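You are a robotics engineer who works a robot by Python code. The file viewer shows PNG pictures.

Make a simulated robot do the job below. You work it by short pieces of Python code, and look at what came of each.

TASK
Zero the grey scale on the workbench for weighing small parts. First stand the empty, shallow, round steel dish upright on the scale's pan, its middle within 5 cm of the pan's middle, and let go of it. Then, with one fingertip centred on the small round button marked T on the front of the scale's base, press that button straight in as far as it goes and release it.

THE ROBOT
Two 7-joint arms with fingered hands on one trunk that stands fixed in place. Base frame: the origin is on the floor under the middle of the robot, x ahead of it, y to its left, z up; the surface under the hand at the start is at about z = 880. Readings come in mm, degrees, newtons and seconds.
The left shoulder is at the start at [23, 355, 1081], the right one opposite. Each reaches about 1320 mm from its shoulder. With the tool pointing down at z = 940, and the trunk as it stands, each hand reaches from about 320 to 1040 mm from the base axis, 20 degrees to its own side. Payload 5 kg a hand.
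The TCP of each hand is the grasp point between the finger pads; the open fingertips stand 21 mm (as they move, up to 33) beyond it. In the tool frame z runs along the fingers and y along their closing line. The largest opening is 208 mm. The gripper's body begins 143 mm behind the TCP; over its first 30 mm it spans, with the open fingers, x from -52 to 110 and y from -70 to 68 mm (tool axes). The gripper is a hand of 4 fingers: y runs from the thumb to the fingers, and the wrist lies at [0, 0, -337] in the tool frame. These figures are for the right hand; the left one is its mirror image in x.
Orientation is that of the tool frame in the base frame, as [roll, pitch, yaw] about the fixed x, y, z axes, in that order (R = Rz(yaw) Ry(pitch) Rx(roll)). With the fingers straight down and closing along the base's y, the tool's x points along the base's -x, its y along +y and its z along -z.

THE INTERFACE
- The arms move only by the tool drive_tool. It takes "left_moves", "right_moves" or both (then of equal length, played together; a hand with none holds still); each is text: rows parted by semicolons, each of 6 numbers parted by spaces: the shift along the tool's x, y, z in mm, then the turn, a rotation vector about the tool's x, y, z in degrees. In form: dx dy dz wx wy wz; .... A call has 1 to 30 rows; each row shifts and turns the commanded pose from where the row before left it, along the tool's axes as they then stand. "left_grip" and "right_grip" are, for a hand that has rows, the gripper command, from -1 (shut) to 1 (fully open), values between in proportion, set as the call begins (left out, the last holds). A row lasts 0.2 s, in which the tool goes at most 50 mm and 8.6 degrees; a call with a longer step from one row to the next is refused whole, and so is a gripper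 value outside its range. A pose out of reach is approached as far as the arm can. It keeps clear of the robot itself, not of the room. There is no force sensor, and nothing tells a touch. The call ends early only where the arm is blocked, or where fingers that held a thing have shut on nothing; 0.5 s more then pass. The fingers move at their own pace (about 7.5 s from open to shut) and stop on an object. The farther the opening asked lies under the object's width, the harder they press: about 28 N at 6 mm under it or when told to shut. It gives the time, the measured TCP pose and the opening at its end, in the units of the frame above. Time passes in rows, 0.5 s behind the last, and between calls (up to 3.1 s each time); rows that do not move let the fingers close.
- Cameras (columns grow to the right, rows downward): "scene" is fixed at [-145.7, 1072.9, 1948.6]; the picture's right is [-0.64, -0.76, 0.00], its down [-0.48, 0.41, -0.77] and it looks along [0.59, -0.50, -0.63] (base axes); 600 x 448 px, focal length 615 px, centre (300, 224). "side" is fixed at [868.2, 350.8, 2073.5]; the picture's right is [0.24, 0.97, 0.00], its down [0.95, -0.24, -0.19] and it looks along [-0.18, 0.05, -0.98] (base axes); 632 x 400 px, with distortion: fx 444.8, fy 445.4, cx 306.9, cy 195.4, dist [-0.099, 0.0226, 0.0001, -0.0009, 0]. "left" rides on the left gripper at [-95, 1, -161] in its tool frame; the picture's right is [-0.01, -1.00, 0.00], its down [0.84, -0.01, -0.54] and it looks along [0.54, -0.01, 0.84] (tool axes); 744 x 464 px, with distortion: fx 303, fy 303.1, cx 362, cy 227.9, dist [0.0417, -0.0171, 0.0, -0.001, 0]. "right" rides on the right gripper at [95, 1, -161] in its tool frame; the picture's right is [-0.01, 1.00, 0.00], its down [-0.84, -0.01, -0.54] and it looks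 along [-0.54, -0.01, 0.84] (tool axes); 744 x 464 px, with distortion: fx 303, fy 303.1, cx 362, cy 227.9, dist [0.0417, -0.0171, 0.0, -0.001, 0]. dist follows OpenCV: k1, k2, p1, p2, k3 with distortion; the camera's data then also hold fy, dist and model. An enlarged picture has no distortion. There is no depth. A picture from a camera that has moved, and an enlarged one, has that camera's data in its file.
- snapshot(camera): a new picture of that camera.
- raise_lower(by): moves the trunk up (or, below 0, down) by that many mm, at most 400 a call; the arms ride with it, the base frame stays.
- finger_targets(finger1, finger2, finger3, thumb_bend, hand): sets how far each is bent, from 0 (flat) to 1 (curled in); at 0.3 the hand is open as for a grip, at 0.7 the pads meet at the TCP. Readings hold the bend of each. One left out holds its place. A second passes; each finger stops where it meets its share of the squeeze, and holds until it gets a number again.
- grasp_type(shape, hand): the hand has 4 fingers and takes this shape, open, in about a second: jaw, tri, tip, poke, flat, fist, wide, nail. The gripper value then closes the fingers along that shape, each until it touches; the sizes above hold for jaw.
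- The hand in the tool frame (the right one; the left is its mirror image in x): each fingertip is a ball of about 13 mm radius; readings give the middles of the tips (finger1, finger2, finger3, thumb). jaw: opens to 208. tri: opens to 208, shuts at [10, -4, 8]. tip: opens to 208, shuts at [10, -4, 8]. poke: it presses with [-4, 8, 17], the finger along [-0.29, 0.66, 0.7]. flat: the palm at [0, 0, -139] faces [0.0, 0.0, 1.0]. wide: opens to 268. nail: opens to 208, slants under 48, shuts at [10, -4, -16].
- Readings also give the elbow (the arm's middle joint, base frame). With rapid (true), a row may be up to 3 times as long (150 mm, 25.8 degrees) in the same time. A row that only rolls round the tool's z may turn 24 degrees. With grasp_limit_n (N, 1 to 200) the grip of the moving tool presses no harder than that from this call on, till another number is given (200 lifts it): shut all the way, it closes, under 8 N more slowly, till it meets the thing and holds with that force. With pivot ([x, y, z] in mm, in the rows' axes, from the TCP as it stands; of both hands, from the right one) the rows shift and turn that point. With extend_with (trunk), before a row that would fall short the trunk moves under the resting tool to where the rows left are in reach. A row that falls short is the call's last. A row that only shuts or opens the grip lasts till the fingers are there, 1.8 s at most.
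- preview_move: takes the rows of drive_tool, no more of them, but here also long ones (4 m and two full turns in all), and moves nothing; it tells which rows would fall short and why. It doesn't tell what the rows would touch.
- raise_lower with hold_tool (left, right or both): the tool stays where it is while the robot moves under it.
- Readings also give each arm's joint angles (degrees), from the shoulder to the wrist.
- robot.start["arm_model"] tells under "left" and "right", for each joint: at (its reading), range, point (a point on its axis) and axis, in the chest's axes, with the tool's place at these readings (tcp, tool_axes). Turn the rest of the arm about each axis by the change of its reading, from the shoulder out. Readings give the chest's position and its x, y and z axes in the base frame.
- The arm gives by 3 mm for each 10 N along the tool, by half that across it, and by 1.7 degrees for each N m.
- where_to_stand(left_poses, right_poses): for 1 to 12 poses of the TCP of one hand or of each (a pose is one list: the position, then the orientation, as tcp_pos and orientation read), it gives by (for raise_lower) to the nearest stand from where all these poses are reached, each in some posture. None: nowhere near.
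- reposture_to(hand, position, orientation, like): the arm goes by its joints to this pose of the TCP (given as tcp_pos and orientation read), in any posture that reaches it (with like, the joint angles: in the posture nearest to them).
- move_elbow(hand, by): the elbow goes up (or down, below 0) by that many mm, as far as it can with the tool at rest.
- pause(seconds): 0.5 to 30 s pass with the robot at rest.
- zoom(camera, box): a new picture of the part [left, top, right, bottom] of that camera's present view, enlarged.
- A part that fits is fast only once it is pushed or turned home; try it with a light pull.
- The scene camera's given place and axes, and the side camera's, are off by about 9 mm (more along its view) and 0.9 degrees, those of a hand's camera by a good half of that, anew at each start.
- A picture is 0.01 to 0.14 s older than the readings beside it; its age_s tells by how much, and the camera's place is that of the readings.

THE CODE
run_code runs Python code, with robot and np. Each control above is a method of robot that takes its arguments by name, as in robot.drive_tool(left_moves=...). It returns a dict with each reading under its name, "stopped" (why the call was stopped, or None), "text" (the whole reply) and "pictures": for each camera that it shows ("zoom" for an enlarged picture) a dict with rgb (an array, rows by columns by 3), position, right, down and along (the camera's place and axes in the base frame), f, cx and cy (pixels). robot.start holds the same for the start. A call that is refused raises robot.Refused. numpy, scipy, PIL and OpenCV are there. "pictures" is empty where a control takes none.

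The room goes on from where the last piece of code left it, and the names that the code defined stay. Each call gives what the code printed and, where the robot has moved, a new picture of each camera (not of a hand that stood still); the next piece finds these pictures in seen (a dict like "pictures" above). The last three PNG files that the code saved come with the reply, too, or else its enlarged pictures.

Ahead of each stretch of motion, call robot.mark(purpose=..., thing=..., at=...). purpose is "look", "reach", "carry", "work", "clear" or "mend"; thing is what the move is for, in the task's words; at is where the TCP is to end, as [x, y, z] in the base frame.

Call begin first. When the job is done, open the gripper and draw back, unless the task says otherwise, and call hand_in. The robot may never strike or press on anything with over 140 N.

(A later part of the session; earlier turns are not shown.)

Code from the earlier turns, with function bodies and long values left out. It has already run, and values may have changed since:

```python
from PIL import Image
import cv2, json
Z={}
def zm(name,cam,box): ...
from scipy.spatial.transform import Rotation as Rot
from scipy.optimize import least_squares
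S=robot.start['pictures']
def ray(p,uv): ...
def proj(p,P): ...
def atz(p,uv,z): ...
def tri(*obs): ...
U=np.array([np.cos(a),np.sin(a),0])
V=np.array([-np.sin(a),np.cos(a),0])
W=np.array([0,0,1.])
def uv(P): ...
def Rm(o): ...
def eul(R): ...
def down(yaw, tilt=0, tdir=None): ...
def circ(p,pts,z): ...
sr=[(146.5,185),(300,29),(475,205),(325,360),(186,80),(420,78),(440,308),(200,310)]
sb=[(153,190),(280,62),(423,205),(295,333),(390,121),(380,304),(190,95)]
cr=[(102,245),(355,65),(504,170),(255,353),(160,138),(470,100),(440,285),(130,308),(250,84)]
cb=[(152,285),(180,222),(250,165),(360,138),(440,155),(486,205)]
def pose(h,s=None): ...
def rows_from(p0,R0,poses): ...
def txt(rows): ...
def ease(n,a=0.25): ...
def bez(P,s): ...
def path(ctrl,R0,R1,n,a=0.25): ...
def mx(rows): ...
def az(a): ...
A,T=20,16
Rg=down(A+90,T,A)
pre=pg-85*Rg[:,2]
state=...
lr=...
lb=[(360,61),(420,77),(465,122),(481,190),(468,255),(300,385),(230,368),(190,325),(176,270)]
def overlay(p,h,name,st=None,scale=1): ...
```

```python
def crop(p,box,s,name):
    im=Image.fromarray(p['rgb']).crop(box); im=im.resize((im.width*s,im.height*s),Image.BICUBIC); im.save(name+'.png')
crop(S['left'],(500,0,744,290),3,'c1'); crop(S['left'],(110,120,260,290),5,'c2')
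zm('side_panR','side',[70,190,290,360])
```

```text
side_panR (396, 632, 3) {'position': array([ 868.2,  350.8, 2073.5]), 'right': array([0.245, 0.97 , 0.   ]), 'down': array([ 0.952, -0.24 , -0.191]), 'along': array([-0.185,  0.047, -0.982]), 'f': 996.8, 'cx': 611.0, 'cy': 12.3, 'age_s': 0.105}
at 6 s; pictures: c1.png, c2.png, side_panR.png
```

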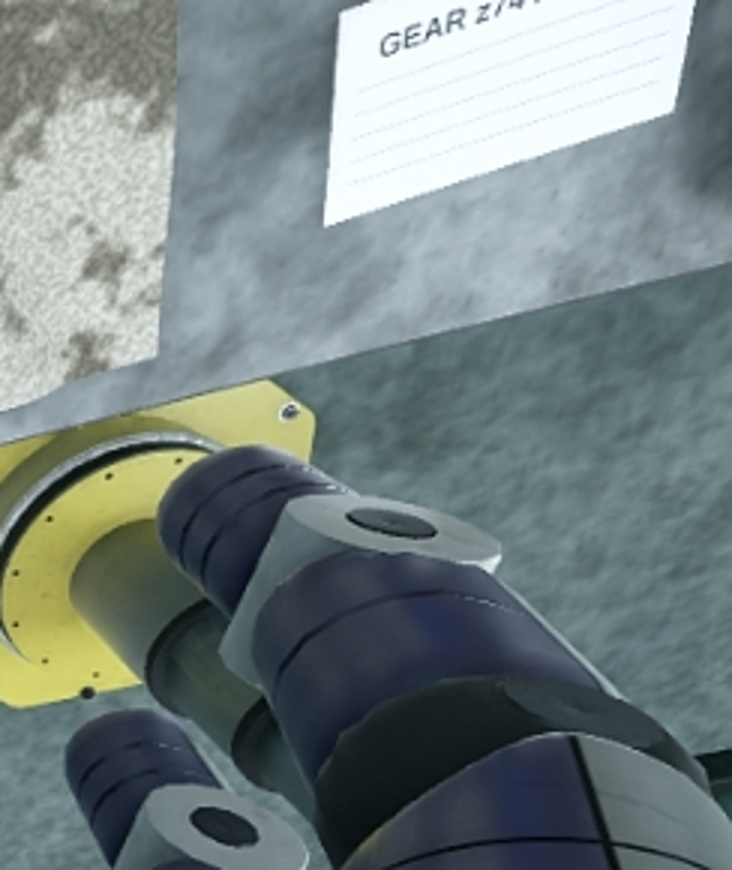

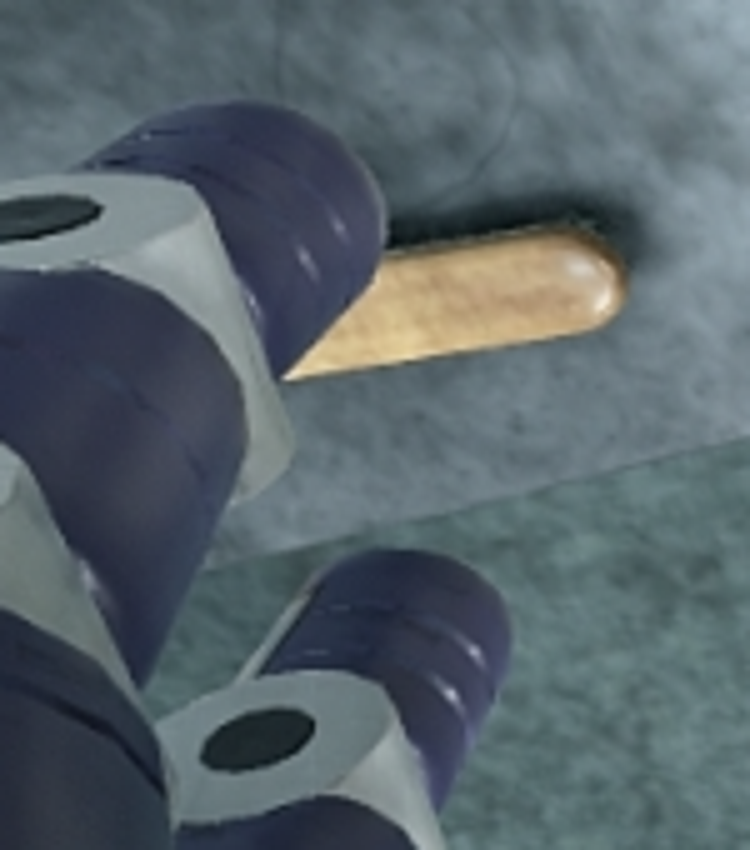

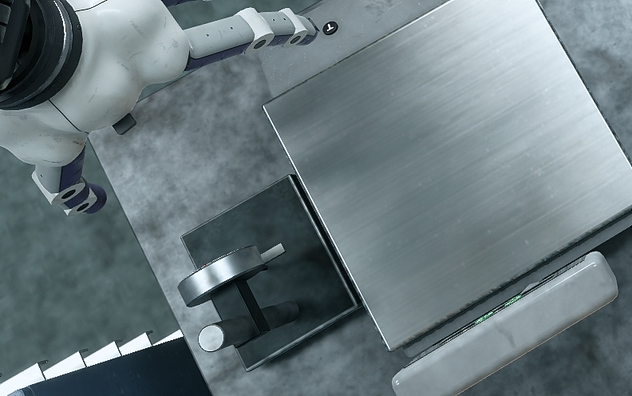

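```python
cams=['scene','side','left','right']
def corr(p,e):
    M=np.stack([p['right'],p['down'],p['along']],1); u_,_,vt=np.linalg.svd(M); M=u_@vt
    q=dict(p); q['position']=p['position']+M@e[:3]; M2=M@Rot.from_rotvec(np.radians(e[3:])).as_matrix()
    q['right'],q['down'],q['along']=M2.T; return q
c1=lambda x,y:(500+x/3,y/3); c2=lambda x,y:(110+x/5,120+y/5)
L0=S['left']
pts={
 'btn':[('right',Z['right_btn'],(363,235)),('scene',Z['scene_pan'],(484.5,242.5)),('side',Z['side_btn'],(196,249))],
 'spot':[('right',Z['R_tipsR'],(249,65)),('scene',Z['scene_pan'],(434.5,312)),('side',Z['side_btn'],(404,129))],
 'FR':[('right',Z['R_scale'],(210,157)),('scene',Z['scene_pan'],(484,138)),('side',Z['side_panR'],(264,106))],
 'BR':[('right',Z['R_scale'],(166,419)),('scene',Z['scene_pan'],(221,45.5)),('side',Z['side_panR'],(390,350))],
 'FL':[('scene',Z['scene_pan'],(319,326)),('side',Z['side_card'],(193,254))],
 'BL':[('scene',Z['scene_pan'],(34,207)),('side',Z['side_strips'],(178,137))],
 'card1':[('right',Z['R_tipsR'],(596,128)),('side',Z['side_card'],(372,124)),('left',L0,c1(324,227))],
 'card2':[('right',Z['R_tipsR'],(526,237)),('side',Z['side_card'],(432,210)),('left',L0,c1(340,12))],
 'card3':[('side',Z['side_card'],(221,222)),('left',L0,c1(675,110))],
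 'cloth1':[('right',Z['R_tipsR'],(726,90)),('side',Z['side_card'],(425,39)),('left',L0,c1(158,357))],
 'k1':[('side',Z['side_strips'],(368,144)),('left',Z['L_strips'],(311,162))],
 'k2':[('side',Z['side_strips'],(279,205)),('left',Z['L_strips'],(314,281))],
 'k3':[('side',Z['side_strips'],(369,342)),('left',Z['L_strips'],(550,226))],
}
def tipsW(h,st):
    P,R=pose(h,st); return [P+R@np.array(t) for t in st[h+'_fingertips']]
def nomtips(h,st,y):
    P,R=pose(h,st); s=1 if h=='right' else -1
    return [P+R@np.array(t) for t in ([29*s,y,8],[-29*s,y,8],[-29*s,-y,8],[29*s,-y,8])]
st1=state
tl1=nomtips('left',st1,29.2); tl0=nomtips('left',robot.start,117); tr=nomtips('right',st1,117)
balls=[('left',Z['L_tips'],tl1[0],[(238,39),(268,56),(287,85),(291,110),(283,138),(262,163)]),
 ('left',Z['L_tips'],tl1[1],[(250,291),(280,308),(296,345),(290,372),(275,389)]),
 ('left',Z['L_tips'],tl1[2],[(485,296),(452,311),(435,350),(441,378),(455,396)]),
 ('left',Z['L_tips'],tl1[3],[(520,46),(485,60),(463,88),(458,115),(465,144),(485,167)]),
 ('left',L0,tl0[0],[c2(240,100),c2(310,120),c2(365,175),c2(385,230),c2(372,282)]),
 ('left',L0,tl0[1],[c2(390,548),c2(450,558),c2(497,595),c2(512,640),c2(502,685)]),
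 ('left',L0,tl0[2],[c1(130,709),c1(90,722),c1(66,752),c1(68,782)]),
 ('left',L0,tl0[3],[c1(245,446),c1(195,462),c1(165,492),c1(157,520),c1(166,552)]),
 ('right',Z['R_tipsL'],tr[3],[(270,51),(310,58),(342,82),(358,117),(351,146)]),
 ('right',Z['R_tipsL'],tr[2],[(365,294),(400,297),(425,316),(436,343),(430,370)]),
 ('right',Z['R_tipsR'],tr[0],[(315,140),(280,148),(256,168),(245,196),(251,220)]),
 ('right',Z['R_tipsR'],tr[1],[(245,340),(215,345),(197,361),(191,380),(195,398)])]
rims=[('side',Z['side_dish6'],sr,sb),('scene',Z['scene_dish6'],cr,cb),('left',Z['L_dish'],lr,lb)]
def solve():
    names=list(pts)
    x0=np.r_[np.zeros(24),13,911,808,922,75,893,63,np.concatenate([tri(*[(p,q) for _,p,q in pts[n]])[0] for n in names])]
    def res(x):
        E={c:x[6*i:6*i+6] for i,c in enumerate(cams)}; rb=x[24]; dx,dy,zr,rr,zb,rbm=x[25:31]; X=dict(zip(names,x[31:].reshape(-1,3)))
        r=[]
        for c in cams:
            s=1 if c in('scene','side') else .55
            r+=list(E[c]/(s*np.array([6,6,9,.55,.55,.55])))
        r.append((rb-13)/.5)
        for n in names:
            for c,p,q in pts[n]:
                pc=corr(p,E[c]); dist=np.linalg.norm(X[n]-pc['position'])
                sg=np.hypot(1.0,(0.7 if c in('left','right') else .4)*p['f']/dist)
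                r+=list((proj(pc,X[n])[0]-q)/sg)
        for c,p,C,qs in balls:
            pc=corr(p,E[c])
            for q in qs:
                o,d=ray(pc,q); r.append((np.linalg.norm(np.cross(C-o,d))-rb)/.6)
        for c,p,a_,b_ in rims:
            pc=corr(p,E[c])
            for q in a_: r.append((np.linalg.norm(atz(pc,q,zr)[:2]-[dx,dy])-rr)/1.)
            for q in b_: r.append((np.linalg.norm(atz(pc,q,zb)[:2]-[dx,dy])-rbm)/1.)
        for g in (['FR','BR','FL','BL'],['card1','card2','card3'],['k2','k3']):
            zs=np.array([X[n][2] for n in g]); r+=list((zs-zs.mean())/.4)
        r.append((zb-1.5-X['card1'][2])/1.0)
        return np.array(r)
    so=least_squares(res,x0,loss='soft_l1'); x=so.x
    sd=np.sqrt(np.diag(np.linalg.inv(so.jac.T@so.jac)))
    E={c:x[6*i:6*i+6] for i,c in enumerate(cams)}; X=dict(zip(names,x[31:].reshape(-1,3)))
    print('rms',np.sqrt((so.fun**2).mean()),np.abs(so.fun).max()); print(E); print('ball,dish',x[24:31],sd[24:31])
    for n,s_ in zip(names,sd[31:].reshape(-1,3)): print(n,X[n],s_)
    return E,X,x[25:31]
E,X,dish=solve()
```

```text
rms 0.6181770029441368 3.948555134087883
{'scene': array([-1.207,  0.26 , -1.706, -0.241,  0.086,  0.441]), 'side': array([ 1.793,  1.727,  5.878, -0.118,  0.035,  0.005]), 'left': array([-3.158, -2.447,  6.564,  0.142, -0.179, -0.391]), 'right': array([-1.22 ,  2.333, -0.301,  0.391,  0.185,  0.173])}
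ball,dish [ 12.988 913.859 808.583 918.213  75.045 888.771  63.322] [0.145 0.833 0.528 1.328 0.303 1.556 0.373]
btn [599.099  90.135 944.641] [0.94  0.886 1.885]
spot [567.501 189.171 939.887] [0.942 0.952 1.695]
FR [675.465  11.516 981.698] [1.088 1.056 1.683]
BR [958.571  93.431 981.681] [1.323 1.266 1.658]
FL [587.921 311.895 981.717] [0.998 1.039 1.651]
BL [871.449 394.547 981.584] [0.963 1.167 1.666]
card1 [500.838 452.797 883.322] [1.136 0.929 2.022]
card2 [572.289 478.611 883.217] [1.02  1.012 2.043]
card3 [544.836 332.926 883.185] [1.214 1.128 2.052]
cloth1 [450.029 504.38  883.702] [1.218 1.051 2.277]
k1 [909.441 527.183 888.746] [0.853 1.103 1.591]
k2 [934.244 454.475 892.534] [0.924 1.183 1.652]
k3 [1038.853  490.25   892.617] [1.039 1.213 1.668]
at 6 s; pictures: none, as the robot has not moved
```

```python
def C(c,p): return corr(p,E[c])
for zt in (875,880,885):
    print(zt,'wall side',[uv(atz(C('side',Z['side_dish']),q,zt))[:2] for q in [(420,312),(630,178)]],
     'scene',[uv(atz(C('scene',Z['scene_dish6']),q,zt))[:2] for q in [(0,203),(275,0)]],
     'left',[uv(atz(C('left',Z['L_dish']),q,zt))[:2] for q in [(690,0),(566,318)]],[uv(atz(C('left',Z['L_strips']),q,zt))[:2] for q in [(698,243),(617,460)]])
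    print('  dish foot r',[np.linalg.norm(atz(C('scene',Z['scene_dish6']),q,zt)[:2]-dish[:2]) for q in [(300,380),(230,376),(400,349),(460,303)]])
    print('  key foot',atz(C('left',Z['L_strips']),(420,102),zt),atz(C('left',Z['L_strips']),(420,128),X['k1'][2]))
zm('L_foot','left',[370,240,470,320])
im=Z['L_dish']['rgb'].copy(); pc=C('left',Z['L_dish'])
for zz,rr in ((dish[2],dish[3]),(dish[4],dish[5])):
    P=np.array([[dish[0]+rr*np.cos(q),dish[1]+rr*np.sin(q),zz] for q in np.linspace(0,6.283,60)])
    for q in proj(pc,P): cv2.circle(im,tuple(int(round(v)) for v in q),1,(255,0,0),-1)
Image.fromarray(im).save('ov1.png'); overlay(C('left',Z['L_tips']),'left','ov2')
```

```text
875 wall side [array([1242.043,  542.032]), array([1240.722,  757.161])] scene [array([1243.33 ,  569.913]), array([1242.688,  428.288])] left [array([1242.122,  617.481]), array([1242.188,  484.109])] [array([1240.456,  110.648]), array([1243.123, -129.533])]
  dish foot r [np.float64(51.71511305201894), np.float64(55.6784171117391), np.float64(51.43044254007078), np.float64(55.6353726054065)]
  key foot [953.915 548.229 875.   ] [949.616 548.547 888.746]
880 wall side [array([1240.746,  540.175]), array([1239.431,  754.402])] scene [array([1238.269,  572.256]), array([1237.631,  431.29 ])] left [array([1236.866,  617.299]), array([1236.931,  486.395])] [array([1235.231,  119.845]), array([1237.849, -115.89 ])]
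  dish foot r [np.float64(56.1513196983181), np.float64(58.58911042757681), np.float64(56.03219288540205), np.float64(58.761275819799785)]
  key foot [950.206 553.78  880.   ] [949.616 548.547 888.746]
885 wall side [array([1239.449,  538.318]), array([1238.139,  751.643])] scene [array([1233.209,  574.598]), array([1232.573,  434.292])] left [array([1231.61 ,  617.116]), array([1231.674,  488.68 ])] [array([1230.006,  129.043]), array([1232.574, -102.247])]
  dish foot r [np.float64(60.653626253094046), np.float64(61.757601649419115), np.float64(60.67411667034237), np.float64(62.120581568675966)]
  key foot [946.498 559.331 885.   ] [949.616 548.547 888.746]
L_foot (462, 744, 3) {'position': array([ 754.1,  850. , 1152.6]), 'right': array([0.899, 0.345, 0.271]), 'down': array([ 0.164, -0.837,  0.523]), 'along': array([ 0.407, -0.425, -0.808]), 'f': 1756.2, 'cx': 36.9, 'cy': -70.1, 'age_s': 0.045}
at 6 s; pictures: L_foot.png, ov1.png, ov2.png
```

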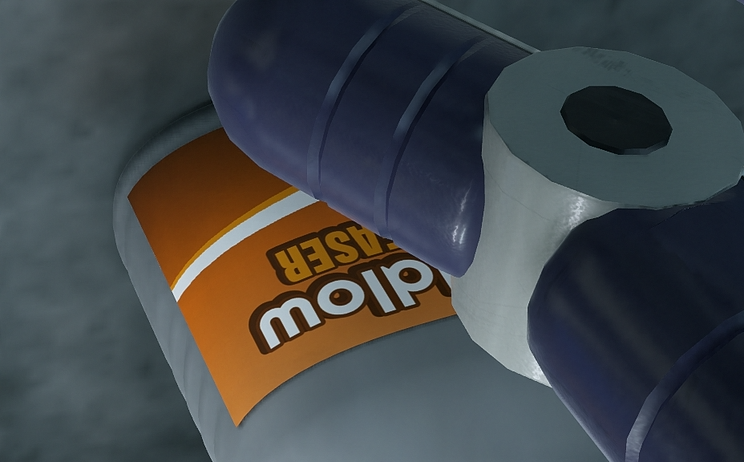

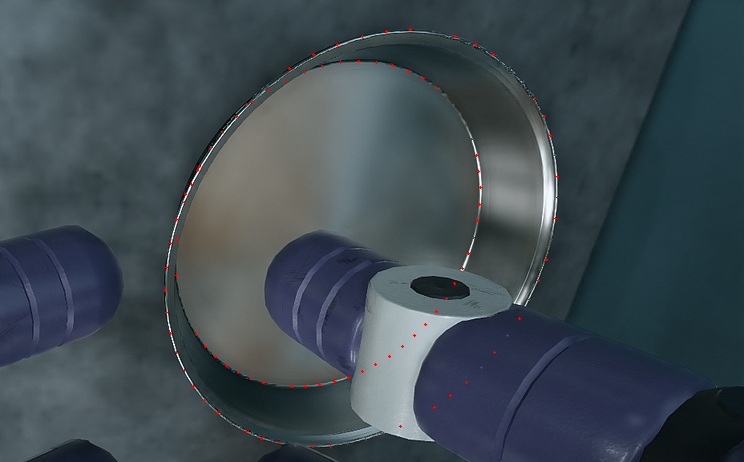

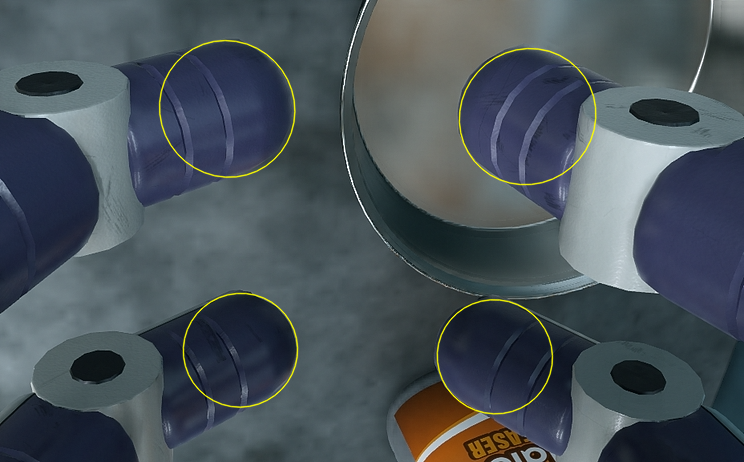

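```python
Dc=np.array([dish[0],dish[1],904.5])
pg=Dc-62*az(A)-8*Rg[:,2]
p0,R0=pre,Rg   # commanded pose
print(pose('left')[0],pre,pg)
rows=rows_from(p0,R0,path([p0,pg-45*Rg[:,2],pg],R0,Rg,8,0.35)); print(mx(rows))
robot.mark(purpose='reach',thing='steel dish',at=[float(x) for x in pg])
state=robot.drive_tool(left_moves=txt(rows),left_grip=-0.76); print(state['text'])
```

```text
[829.1 777.4 999.4] [830.723 778.782 999.707] [853.526 786.624 912.19 ]
(np.float64(17.40993566949035), np.float64(9.95308951146606e-15))
time: 7.7
left_tcp_pos: [851.7, 787.0, 913.7]
left_orientation: [-164.2, -0.1, -69.9]
left_gripper_width: 24.8
left_shape: jaw
left_bend: [0.65, 0.65, 0.65, 0.65]
left_fingertips: [[-29.3, 25.6, 7.5], [29.5, 25.3, 8.1], [28.9, -24.4, 7.8], [-29.0, -24.4, 7.6]]
left_joint angles: [-42.9, 135.9, 18.9, 66.9, -51.3, 60.7, 18.5]
left_elbow: [305.3, 702.1, 1329.0]
right_tcp_pos: [675.5, -0.7, 1177.2]
right_orientation: [179.9, -0.1, -154.2]
right_gripper_width: 207.8
right_shape: jaw
right_bend: [0.3, 0.3, 0.3, 0.3]
right_fingertips: [[29.0, 116.0, 8.5], [-29.4, 116.0, 9.4], [-29.3, -116.1, 8.7], [28.8, -117.2, 7.8]]
right_joint angles: [115.6, 6.3, -75.0, 66.6, -72.4, 115.0, 131.7]
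right_elbow: [481.6, -376.5, 1305.7]
left joints allow a turn about the tool's z of: [190.0, -160.0]
trunk travel left (down, up): [-459.0, 162.0]
chest position: [2.5, -0.0, 1080.4]
chest axes: [[0.9999, 0.0, -0.0104], [0.0, 1.0, -0.0001], [0.0104, 0.0001, 0.9999]]
at 8 s; pictures: scene, left, side
```

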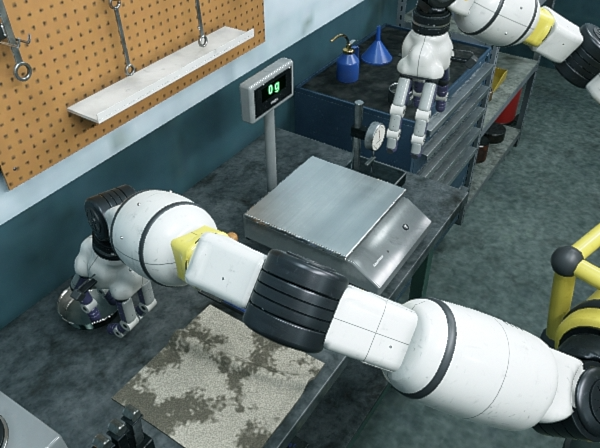

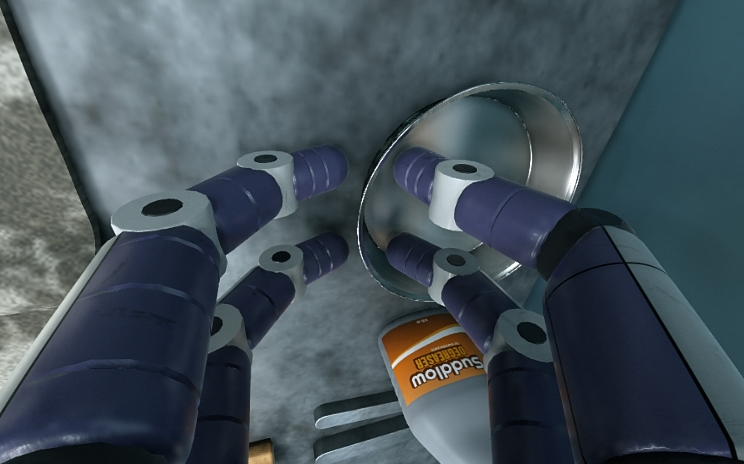

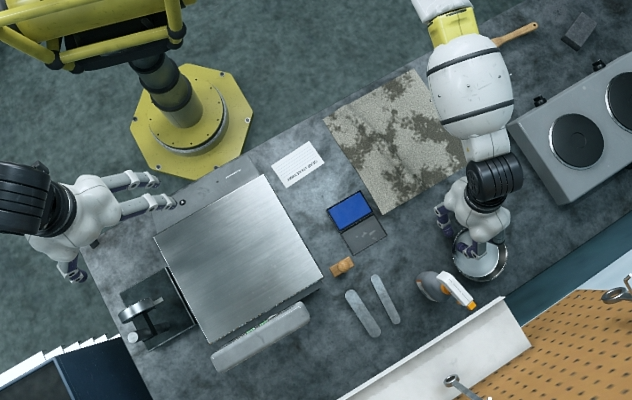

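```python
S2=dict(seen); st2=state
zm('L_dish2','left',[290,60,620,320])
im=Z['L_dish2']['rgb'].copy(); pc=C('left',Z['L_dish2'])
for zz,rr in ((dish[2],dish[3]),(dish[4],dish[5])):
    P=np.array([[dish[0]+rr*np.cos(q),dish[1]+rr*np.sin(q),zz] for q in np.linspace(0,6.283,60)])
    for q in proj(pc,P): cv2.circle(im,tuple(int(round(v)) for v in q),1,(255,0,0),-1)
Image.fromarray(im).save('ov1.png')
```

```text
L_dish2 (462, 744, 3) {'position': array([ 777.1,  859.1, 1067.4]), 'right': array([0.898, 0.346, 0.271]), 'down': array([ 0.163, -0.835,  0.525]), 'along': array([ 0.408, -0.427, -0.807]), 'f': 544.1, 'cx': 208.9, 'cy': 297.3, 'age_s': 0.025}
at 8 s; pictures: L_dish2.png, ov1.png
```

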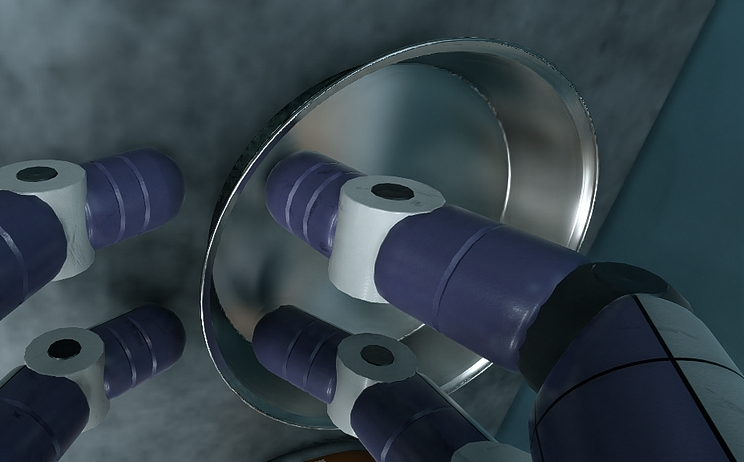

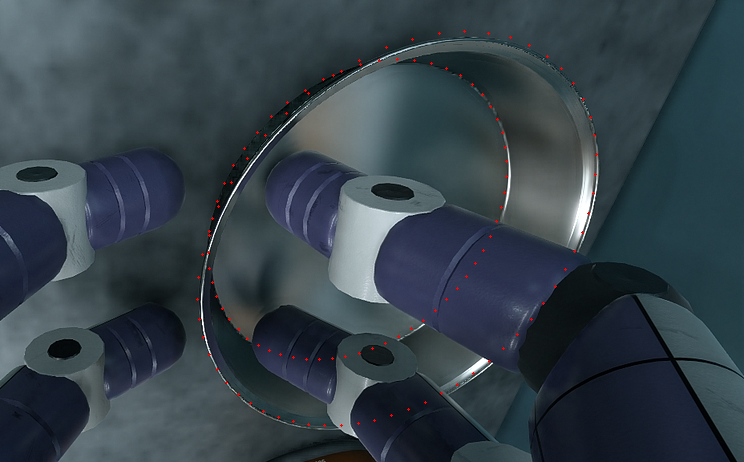

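```python
lr2=[(470,37),(420,44),(520,49),(565,77),(592,125),(598,175),(586,232),(201,300),(210,355),(245,405),(310,429),(470,380)]
lb2=[(420,63),(465,81),(497,118),(510,170),(503,215),(410,334),(225,313),(248,344)]
rims.append(('left',Z['L_dish2'],lr2,lb2))
walls=[('side',Z['side_dish'],[(420,312),(630,178)]),('scene',Z['scene_dish6'],[(0,203),(275,0)]),('left',Z['L_dish'],[(690,0),(566,318)]),('left',Z['L_strips'],[(698,243),(617,460)]),('left',Z['L_dish2'],[(716,0),(589,248)])]
def solve():
    names=list(pts)
    x0=np.r_[np.zeros(24),13,911,808,922,75,893,63,878,1240,16,np.concatenate([tri(*[(p,q) for _,p,q in pts[n]])[0] for n in names])]
    def res(x):
        E={c:x[6*i:6*i+6] for i,c in enumerate(cams)}; rb=x[24]; dx,dy,zr,rr,zb,rbm,zt,uw,aw=x[25:34]; X=dict(zip(names,x[34:].reshape(-1,3)))
        r=[]
        for c in cams:
            s=1 if c in('scene','side') else .55
            r+=list(E[c]/(s*np.array([6,6,9,.55,.55,.55])))
        r.append((rb-13)/.5)
        for n in names:
            for c,p,q in pts[n]:
                pc=corr(p,E[c]); dist=np.linalg.norm(X[n]-pc['position'])
                sg=np.hypot(1.0,(0.7 if c in('left','right') else .4)*p['f']/dist)
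                r+=list((proj(pc,X[n])[0]-q)/sg)
        for c,p,C_,qs in balls:
            pc=corr(p,E[c])
            for q in qs:
                o,d=ray(pc,q); r.append((np.linalg.norm(np.cross(C_-o,d))-rb)/1.)
        for c,p,a_,b_ in rims:
            pc=corr(p,E[c])
            for q in a_: r.append((np.linalg.norm(atz(pc,q,zr)[:2]-[dx,dy])-rr)/1.)
            for q in b_: r.append((np.linalg.norm(atz(pc,q,zb)[:2]-[dx,dy])-rbm)/1.)
        for c,p,qs in walls:
            pc=corr(p,E[c])
            for q in qs: r.append((atz(pc,q,zt)@az(aw)-uw)/1.2)
        for g in (['FR','BR','FL','BL'],['card1','card2','card3'],['k2','k3']):
            zs=np.array([X[n][2] for n in g]); r+=list((zs-zs.mean())/.4)
        return np.array(r)
    so=least_squares(res,x0,loss='soft_l1'); x=so.x
    sd=np.sqrt(np.diag(np.linalg.inv(so.jac.T@so.jac)))
    E={c:x[6*i:6*i+6] for i,c in enumerate(cams)}; X=dict(zip(names,x[34:].reshape(-1,3)))
    print('rms',np.sqrt((so.fun**2).mean()),np.abs(so.fun).max()); print(E); print('ball,dish',x[24:34],sd[24:34])
    for n,s_ in zip(names,sd[34:].reshape(-1,3)): print(n,X[n],s_)
    return E,X,x[25:34]
E,X,dish=solve()
print([ (np.linalg.norm(t[:2]-dish[:2]),t[2]) for t in tipsW('left',state)])
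```

```text
rms 0.49401984916511865 1.7057689081317071
{'scene': array([-1.752, -0.624, -0.817, -0.239,  0.114,  0.498]), 'side': array([ 2.346,  0.475,  5.032, -0.156, -0.003, -0.091]), 'left': array([-3.78 , -3.551,  6.269, -0.198, -0.026, -0.365]), 'right': array([-1.295,  2.147, -0.394,  0.343,  0.219,  0.079])}
ball,dish [  12.954  912.644  808.127  921.146   74.596  892.558   62.817  878.645 1242.482   16.274] [0.208 0.706 0.456 1.024 0.281 1.178 0.319 1.629 2.846 0.227]
btn [599.145  89.816 945.241] [0.981 0.914 1.869]
spot [567.469 188.809 940.495] [0.96  0.971 1.673]
FR [675.452  11.402 982.715] [1.135 1.081 1.656]
BR [958.306  93.558 982.718] [1.288 1.238 1.632]
FL [587.836 311.751 982.781] [1.026 1.038 1.625]
BL [871.065 394.63  982.666] [0.936 1.078 1.621]
card1 [500.079 452.386 882.99 ] [1.087 0.939 2.024]
card2 [571.515 478.393 882.999] [0.995 0.988 2.038]
card3 [544.221 332.341 882.973] [1.186 1.105 2.043]
cloth1 [449.357 503.837 883.718] [1.256 1.137 2.39 ]
k1 [909.023 527.373 890.981] [0.875 1.047 1.601]
k2 [933.806 454.786 895.321] [0.918 1.116 1.638]
k3 [1038.191  490.546  895.477] [1.014 1.156 1.651]
[(np.float64(92.22979644519876), np.float64(899.4618742112162)), (np.float64(91.17425521373673), np.float64(899.0688535520386)), (np.float64(47.8036574059481), np.float64(912.8887789804226)), (np.float64(49.22260400780066), np.float64(912.9801677736345))]
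at 8 s; pictures: none, as the robot has not moved
```

```python
def gam(a,g=.5): return (255*(a/255.)**g).astype(np.uint8)
Image.fromarray(gam(Z['scene_dish6']['rgb'])).resize((1200,896),Image.BICUBIC).save('g1.png')
p=robot.zoom(camera='left',box=[320,70,500,230])['pictures']['zoom']; Z['L_edge']=p
Image.fromarray(gam(p['rgb'])).save('g2.png')
im=Z['L_dish2']['rgb'].copy(); pc=C('left',Z['L_dish2'])
for zz,rr in ((dish[2],dish[3]),(dish[4],dish[5])):
    P=np.array([[dish[0]+rr*np.cos(q),dish[1]+rr*np.sin(q),zz] for q in np.linspace(0,6.283,60)])
    for q in proj(pc,P): cv2.circle(im,tuple(int(round(v)) for v in q),1,(255,0,0),-1)
Image.fromarray(im).save('ov1.png')
```

```text
at 8 s; pictures: g1.png, g2.png, ov1.png
```

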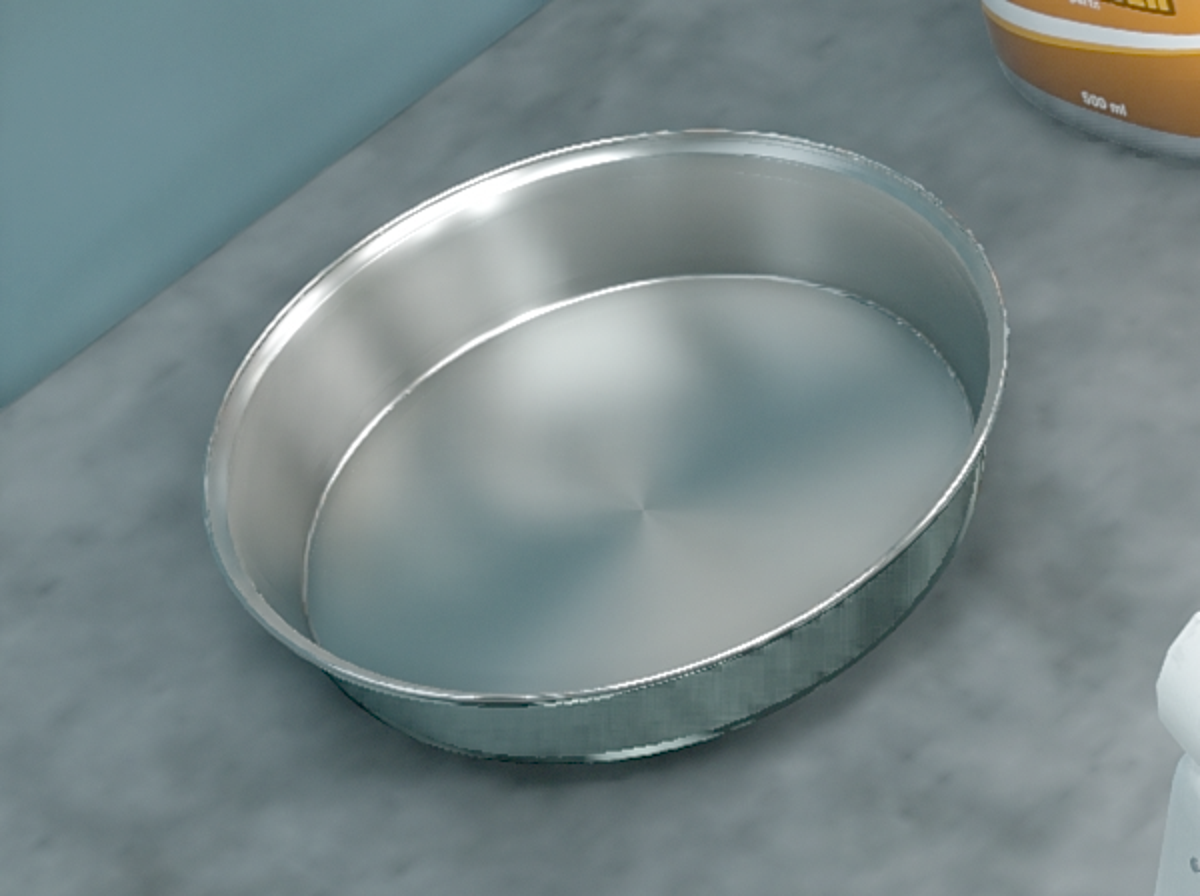

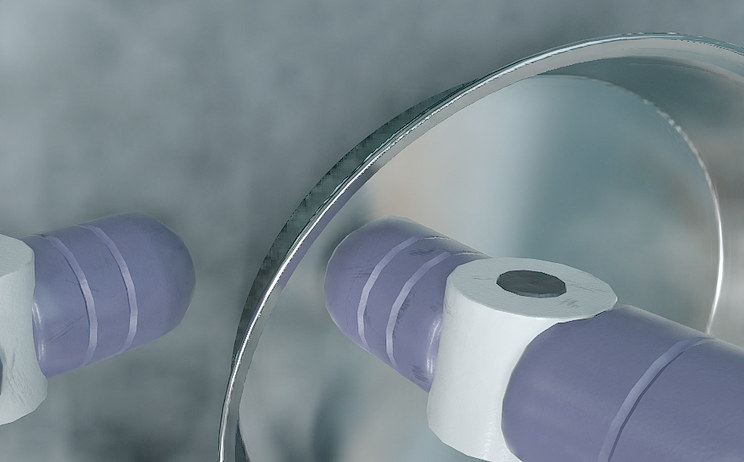

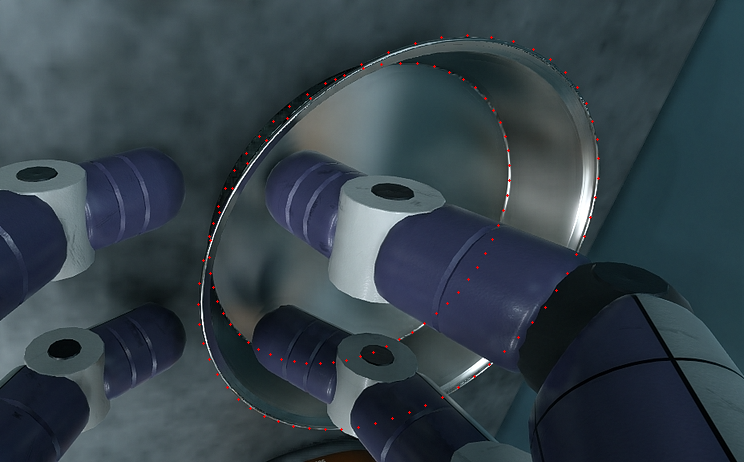

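```python
robot.mark(purpose='reach',thing='steel dish',at=[float(x) for x in pg])
state=robot.drive_tool(left_moves='0 0 0 0 0 0',left_grip=-1)
print({k:state[k] for k in ('time','stopped','left_tcp_pos','left_orientation','left_gripper_width','left_fingertips')})
st_grasp=state
if state['stopped'] is None and 0.5<state['left_gripper_width']<10:
    plift=pg+[0,0,75]-35*az(A)
    rows=rows_from(pg,Rg,path([pg,pg+[0,0,45],plift],Rg,Rg,7,0.4)); print(mx(rows))
    robot.mark(purpose='carry',thing='steel dish',at=[float(x) for x in plift])
    state=robot.drive_tool(left_moves=txt(rows)); print(state['text'])
```

```text
{'time': 9.2, 'stopped': None, 'left_tcp_pos': [852.7, 787.1, 912.8], 'left_orientation': [-164.1, -0.1, -69.9], 'left_gripper_width': 4.2, 'left_fingertips': [[-29.3, 9.9, 7.0], [28.8, 10.8, 8.1], [29.0, -14.3, 7.3], [-28.6, -12.7, 7.1]]}
(np.float64(20.268097033825118), np.float64(9.95308951146606e-15))
time: 11.1
left_tcp_pos: [817.6, 775.0, 988.5]
left_orientation: [-164.4, -0.1, -69.9]
left_gripper_width: 4.3
left_shape: jaw
left_bend: [0.71, 0.71, 0.7, 0.69]
left_fingertips: [[-29.7, 9.2, 6.9], [29.0, 9.8, 6.7], [29.8, -15.3, 7.6], [-28.1, -13.0, 6.7]]
left_joint angles: [-34.7, 135.4, 18.0, 70.7, -52.3, 66.1, 20.1]
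left_elbow: [271.5, 705.7, 1365.3]
right_tcp_pos: [675.6, -0.8, 1177.3]
right_orientation: [179.9, -0.1, -154.2]
right_gripper_width: 207.8
right_shape: jaw
right_bend: [0.3, 0.3, 0.3, 0.3]
right_fingertips: [[29.0, 116.0, 8.5], [-29.4, 116.0, 9.4], [-29.3, -116.1, 8.7], [28.8, -117.2, 7.8]]
right_joint angles: [115.6, 6.3, -75.0, 66.5, -72.3, 115.1, 131.7]
right_elbow: [481.6, -376.5, 1305.7]
left joints allow a turn about the tool's z of: [200.0, -160.0]
trunk travel left (down, up): [-459.0, 162.0]
chest position: [2.7, -0.0, 1079.6]
chest axes: [[0.9999, 0.0, -0.0107], [0.0, 1.0, -0.0001], [0.0107, 0.0001, 0.9999]]
at 11 s; pictures: scene, left, side
```

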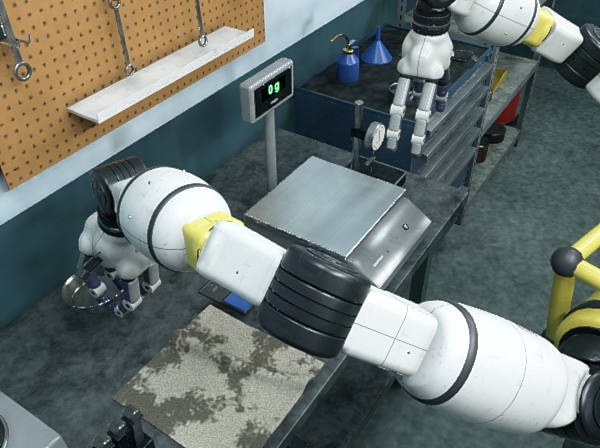

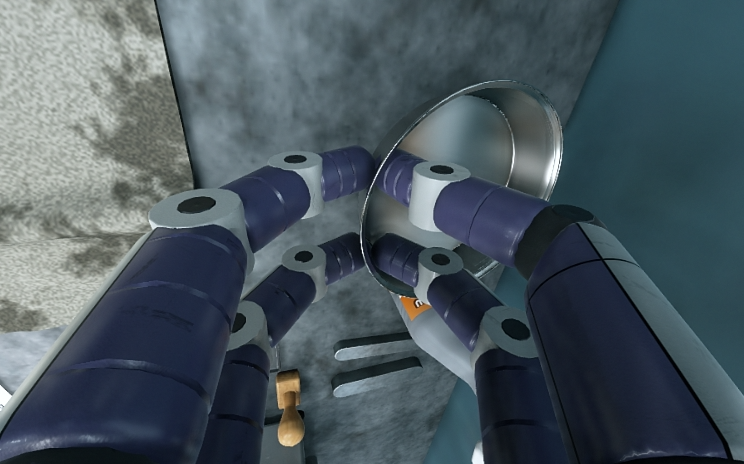

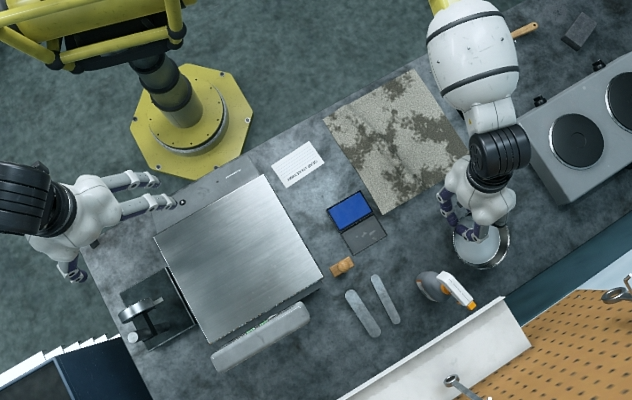

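```python
st3=state
zm('L_dish3','left',[290,60,620,320])
zm('side_dish3','side',[427,205,533,275])
zm('scene_dish3','scene',[50,255,150,330])
```

```text
L_dish3 (462, 744, 3) {'position': array([ 743.5,  848.2, 1141.8]), 'right': array([0.899, 0.345, 0.269]), 'down': array([ 0.164, -0.836,  0.524]), 'along': array([ 0.406, -0.427, -0.808]), 'f': 544.1, 'cx': 208.9, 'cy': 297.3, 'age_s': 0.046}
side_dish3 (396, 632, 3) {'position': array([ 868.2,  350.8, 2073.5]), 'right': array([0.245, 0.97 , 0.   ]), 'down': array([ 0.952, -0.24 , -0.191]), 'along': array([-0.185,  0.047, -0.982]), 'f': 2437.9, 'cx': -654.5, 'cy': -52.8, 'age_s': 0.072}
scene_dish3 (448, 600, 3) {'position': array([-145.7, 1072.9, 1948.6]), 'right': array([-0.645, -0.764,  0.   ]), 'down': array([-0.484,  0.408, -0.774]), 'along': array([ 0.592, -0.499, -0.633]), 'f': 3672.5, 'cx': 1494.7, 'cy': -185.2, 'age_s': 0.089}
at 11 s; pictures: L_dish3.png, side_dish3.png, scene_dish3.png
```

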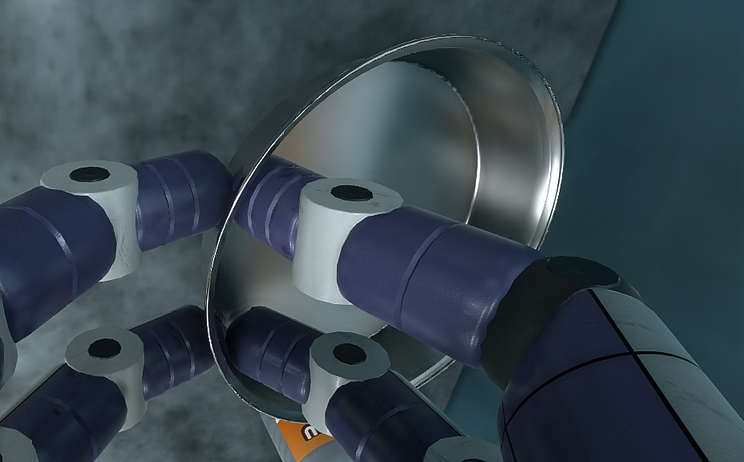

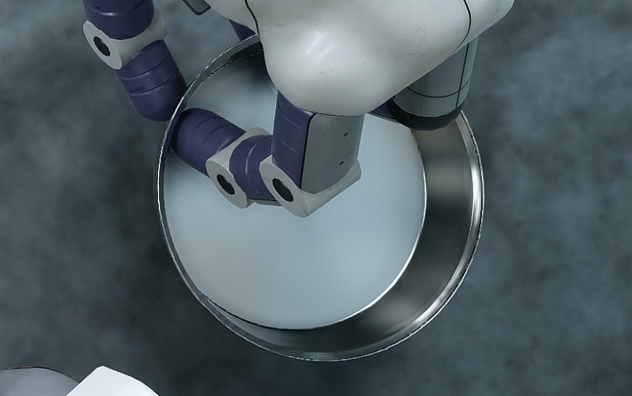

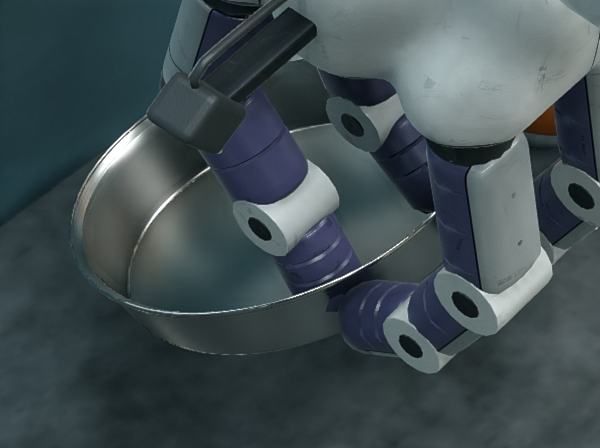

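```python
def fitdish(obs,c0):
    def res(x):
        n=np.array([x[3],x[4],1.]); n/=np.linalg.norm(n); r=[]
        for c,p,a_,b_ in obs:
            pc=C(c,p); w=1 if c=='left' else .5
            for qs,cc,rr in ((a_,x[:3],dish[3]),(b_,x[:3]-n*(dish[2]-dish[4]),dish[5])):
                for q in qs:
                    o,d=ray(pc,q); P=o+d*((cc-o)@n)/(d@n); r.append(w*(np.linalg.norm(P-cc)-rr))
        return np.array(r)
    so=least_squares(res,np.r_[c0,0,0]); x=so.x; n=np.array([x[3],x[4],1.]); n/=np.linalg.norm(n)
    print('rim centre',x[:3],'n',n,'tilt',np.degrees(np.arccos(n[2])),'rms',np.sqrt((so.fun**2).mean()))
    return x[:3],n
o3=[('left',Z['L_dish3'],[(450,34),(400,45),(500,45),(540,75),(561,120),(563,165),(541,245),(206,300),(214,355),(245,401),(290,421),(440,372)],[(400,60),(445,81),(470,120),(479,165),(468,220),(380,330)]),
 ('side',Z['side_dish3'],[(157,190),(172,115),(210,62),(484,195),(470,268),(420,330),(330,361),(240,338),(180,272),(467,120)],[(426,195),(410,260),(360,312),(290,329),(235,316),(415,138)]),
 ('scene',Z['scene_dish3'],[(71,230),(90,172),(135,122),(90,283),(150,313),(210,317)],[(128,280),(150,222),(200,173),(310,127)])]
fitdish(o3[:1],[880,797,985]); fitdish(o3[1:],[880,797,985]); c3,n3=fitdish(o3,[880,797,985])
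print('before'); c2_,n2_=fitdish([('left',Z['L_dish2'],lr2,lb2)],[912,808,921])
P,R=pose('left'); cT=R.T@(c3-P); nT=R.T@n3; print(cT,nT,np.degrees(np.arctan2(nT[1],-nT[2])))
```

```text
rim centre [880.482 796.933 987.611] n [0.114 0.046 0.992] tilt 7.043463887472121 rms 0.3667807418577368
rim centre [879.553 795.897 988.641] n [0.112 0.038 0.993] tilt 6.778186139109687 rms 0.16077920800828605
rim centre [880.187 796.626 987.914] n [0.115 0.041 0.993] tilt 6.996406264214462 rms 0.3675600689867079
before
rim centre [913.65  807.744 921.011] n [0.003 0.002 1.   ] tilt 0.2158371378169617 rms 0.37504635791458735
[  1.199 -63.61   18.371] [ 0.002 -0.384 -0.923] -22.596340203819807
at 11 s; pictures: none, as the robot has not moved
```

```python
panc=np.mean([X[k] for k in ('FR','BR','FL','BL')],0); print(panc,uv(panc))
Ap=-45; Tp=22.7
Rp=down(Ap+90,Tp,Ap)
def xyz(u,v,z): return u*U+v*V+z*W
cs=plift+Rg@cT
cend=np.r_[panc[:2],1023+28]
ps=path([cs,xyz(930,500,1080),np.r_[panc[:2],1135]+110*V,cend],Rg,Rp,22,0.3)
print('bottle gap',min(np.linalg.norm(uv(c)[:2]-b)-75 for c,_ in ps for b in ([1065,374],[1080,397],[1068,340],[1110,397])))
print([tuple(np.round(uv(c)).astype(int).tolist()) for c,_ in ps])
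ps=[(c-R@cT,R) for c,R in ps]
rows=rows_from(plift,Rg,ps); print(mx(rows))
pv=robot.preview_move(left_moves=txt(rows))['text'];print(pv)
if pv.startswith('every row'):
    pabove=ps[-1][0]
    robot.mark(purpose='carry',thing='steel dish',at=[float(x) for x in pabove])
    state=robot.drive_tool(left_moves=txt(rows)); print(state['text'])
```

```text
[773.165 202.835 982.72 ] [799.122 -18.136 982.72 ]
bottle gap 41.86140437640731
[(1066, 521, 989), (1058, 519, 994), (1045, 515, 1002), (1028, 505, 1013), (1008, 489, 1026), (985, 465, 1039), (961, 434, 1052), (939, 400, 1063), (919, 363, 1072), (900, 326, 1079), (883, 288, 1085), (867, 249, 1089), (853, 209, 1092), (839, 169, 1092), (827, 129, 1091), (816, 89, 1087), (809, 55, 1081), (804, 27, 1074), (801, 7, 1066), (799, -8, 1058), (799, -16, 1053), (799, -18, 1051)]
(np.float64(38.10447348297108), np.float64(4.2340310980976135))
every row is in reach
left fingertips at the last pose, as now bent (base frame): [[744.0, 275.0, 1035.0], [702.0, 235.0, 1035.0], [718.0, 218.0, 1044.0], [757.0, 260.0, 1043.0]]
time: 16.0
left_tcp_pos: [725.5, 251.9, 1044.7]
left_orientation: [-157.5, 0.1, -135.0]
left_gripper_width: 4.0
left_shape: jaw
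left_bend: [0.71, 0.71, 0.7, 0.69]
left_fingertips: [[-29.7, 9.2, 6.9], [28.6, 11.3, 6.9], [28.4, -14.6, 6.7], [-29.6, -12.6, 7.2]]
left_joint angles: [-37.2, 139.6, 51.4, 102.8, -54.4, 60.9, 2.0]
left_elbow: [287.8, 664.4, 1390.9]
right_tcp_pos: [675.5, -0.9, 1177.3]
right_orientation: [179.9, -0.1, -154.2]
right_gripper_width: 207.8
right_shape: jaw
right_bend: [0.3, 0.3, 0.3, 0.3]
right_fingertips: [[29.0, 116.0, 8.5], [-29.4, 116.0, 9.4], [-29.3, -116.1, 8.7], [28.8, -117.2, 7.8]]
right_joint angles: [115.6, 6.4, -75.0, 66.6, -72.4, 115.0, 131.7]
right_elbow: [481.6, -376.5, 1305.7]
left joints allow a turn about the tool's z of: [180.0, -180.0]
trunk travel left (down, up): [-459.0, 162.0]
chest position: [2.3, -0.3, 1083.0]
chest axes: [[0.9999, 0.0, -0.0103], [0.0, 1.0, 0.0], [0.0103, 0.0, 0.9999]]
at 16 s; pictures: scene, left, side
```

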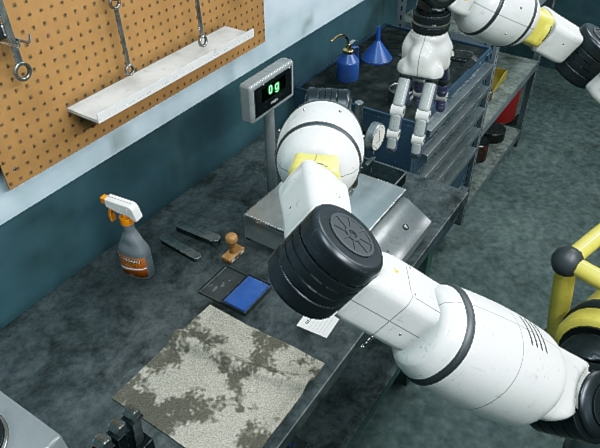

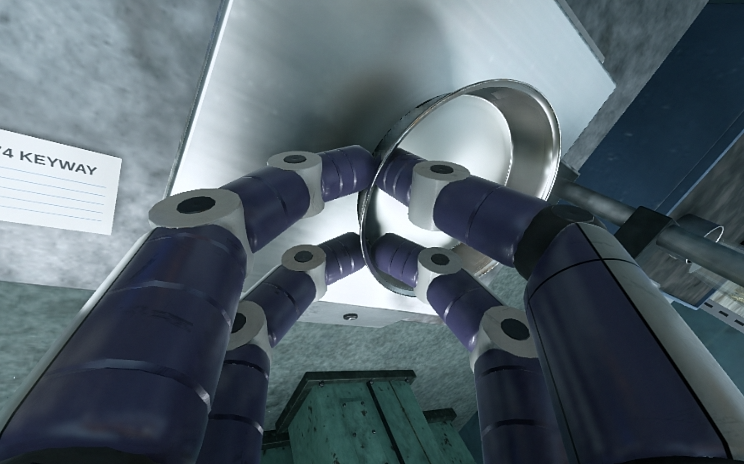

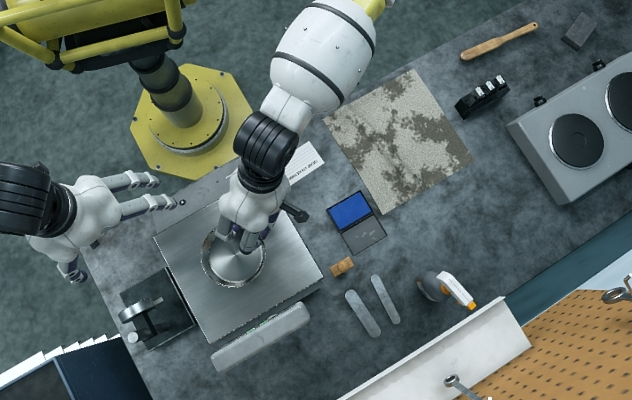

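```python
S4=dict(seen); st4=state
zm('L_dish4','left',[290,60,620,320])
zm('L_btn4','left',[290,270,450,370])
zm('L_card4','left',[0,100,240,250])
```

```text
L_dish4 (462, 744, 3) {'position': array([ 746.3,  361.6, 1192.4]), 'right': array([ 0.662, -0.645,  0.382]), 'down': array([-0.735, -0.459,  0.499]), 'along': array([-0.147, -0.611, -0.778]), 'f': 544.1, 'cx': 208.9, 'cy': 297.3, 'age_s': 0.02}
L_btn4 (462, 744, 3) {'position': array([ 746.3,  361.6, 1192.4]), 'right': array([ 0.662, -0.645,  0.382]), 'down': array([-0.735, -0.459,  0.499]), 'along': array([-0.147, -0.611, -0.778]), 'f': 1414.0, 'cx': 334.6, 'cy': -195.8, 'age_s': 0.02}
L_card4 (462, 744, 3) {'position': array([ 746.3,  361.6, 1192.4]), 'right': array([ 0.662, -0.645,  0.382]), 'down': array([-0.735, -0.459,  0.499]), 'along': array([-0.147, -0.611, -0.778]), 'f': 944.3, 'cx': 1108.4, 'cy': 393.4, 'age_s': 0.02}
at 16 s; pictures: L_dish4.png, L_btn4.png, L_card4.png
```

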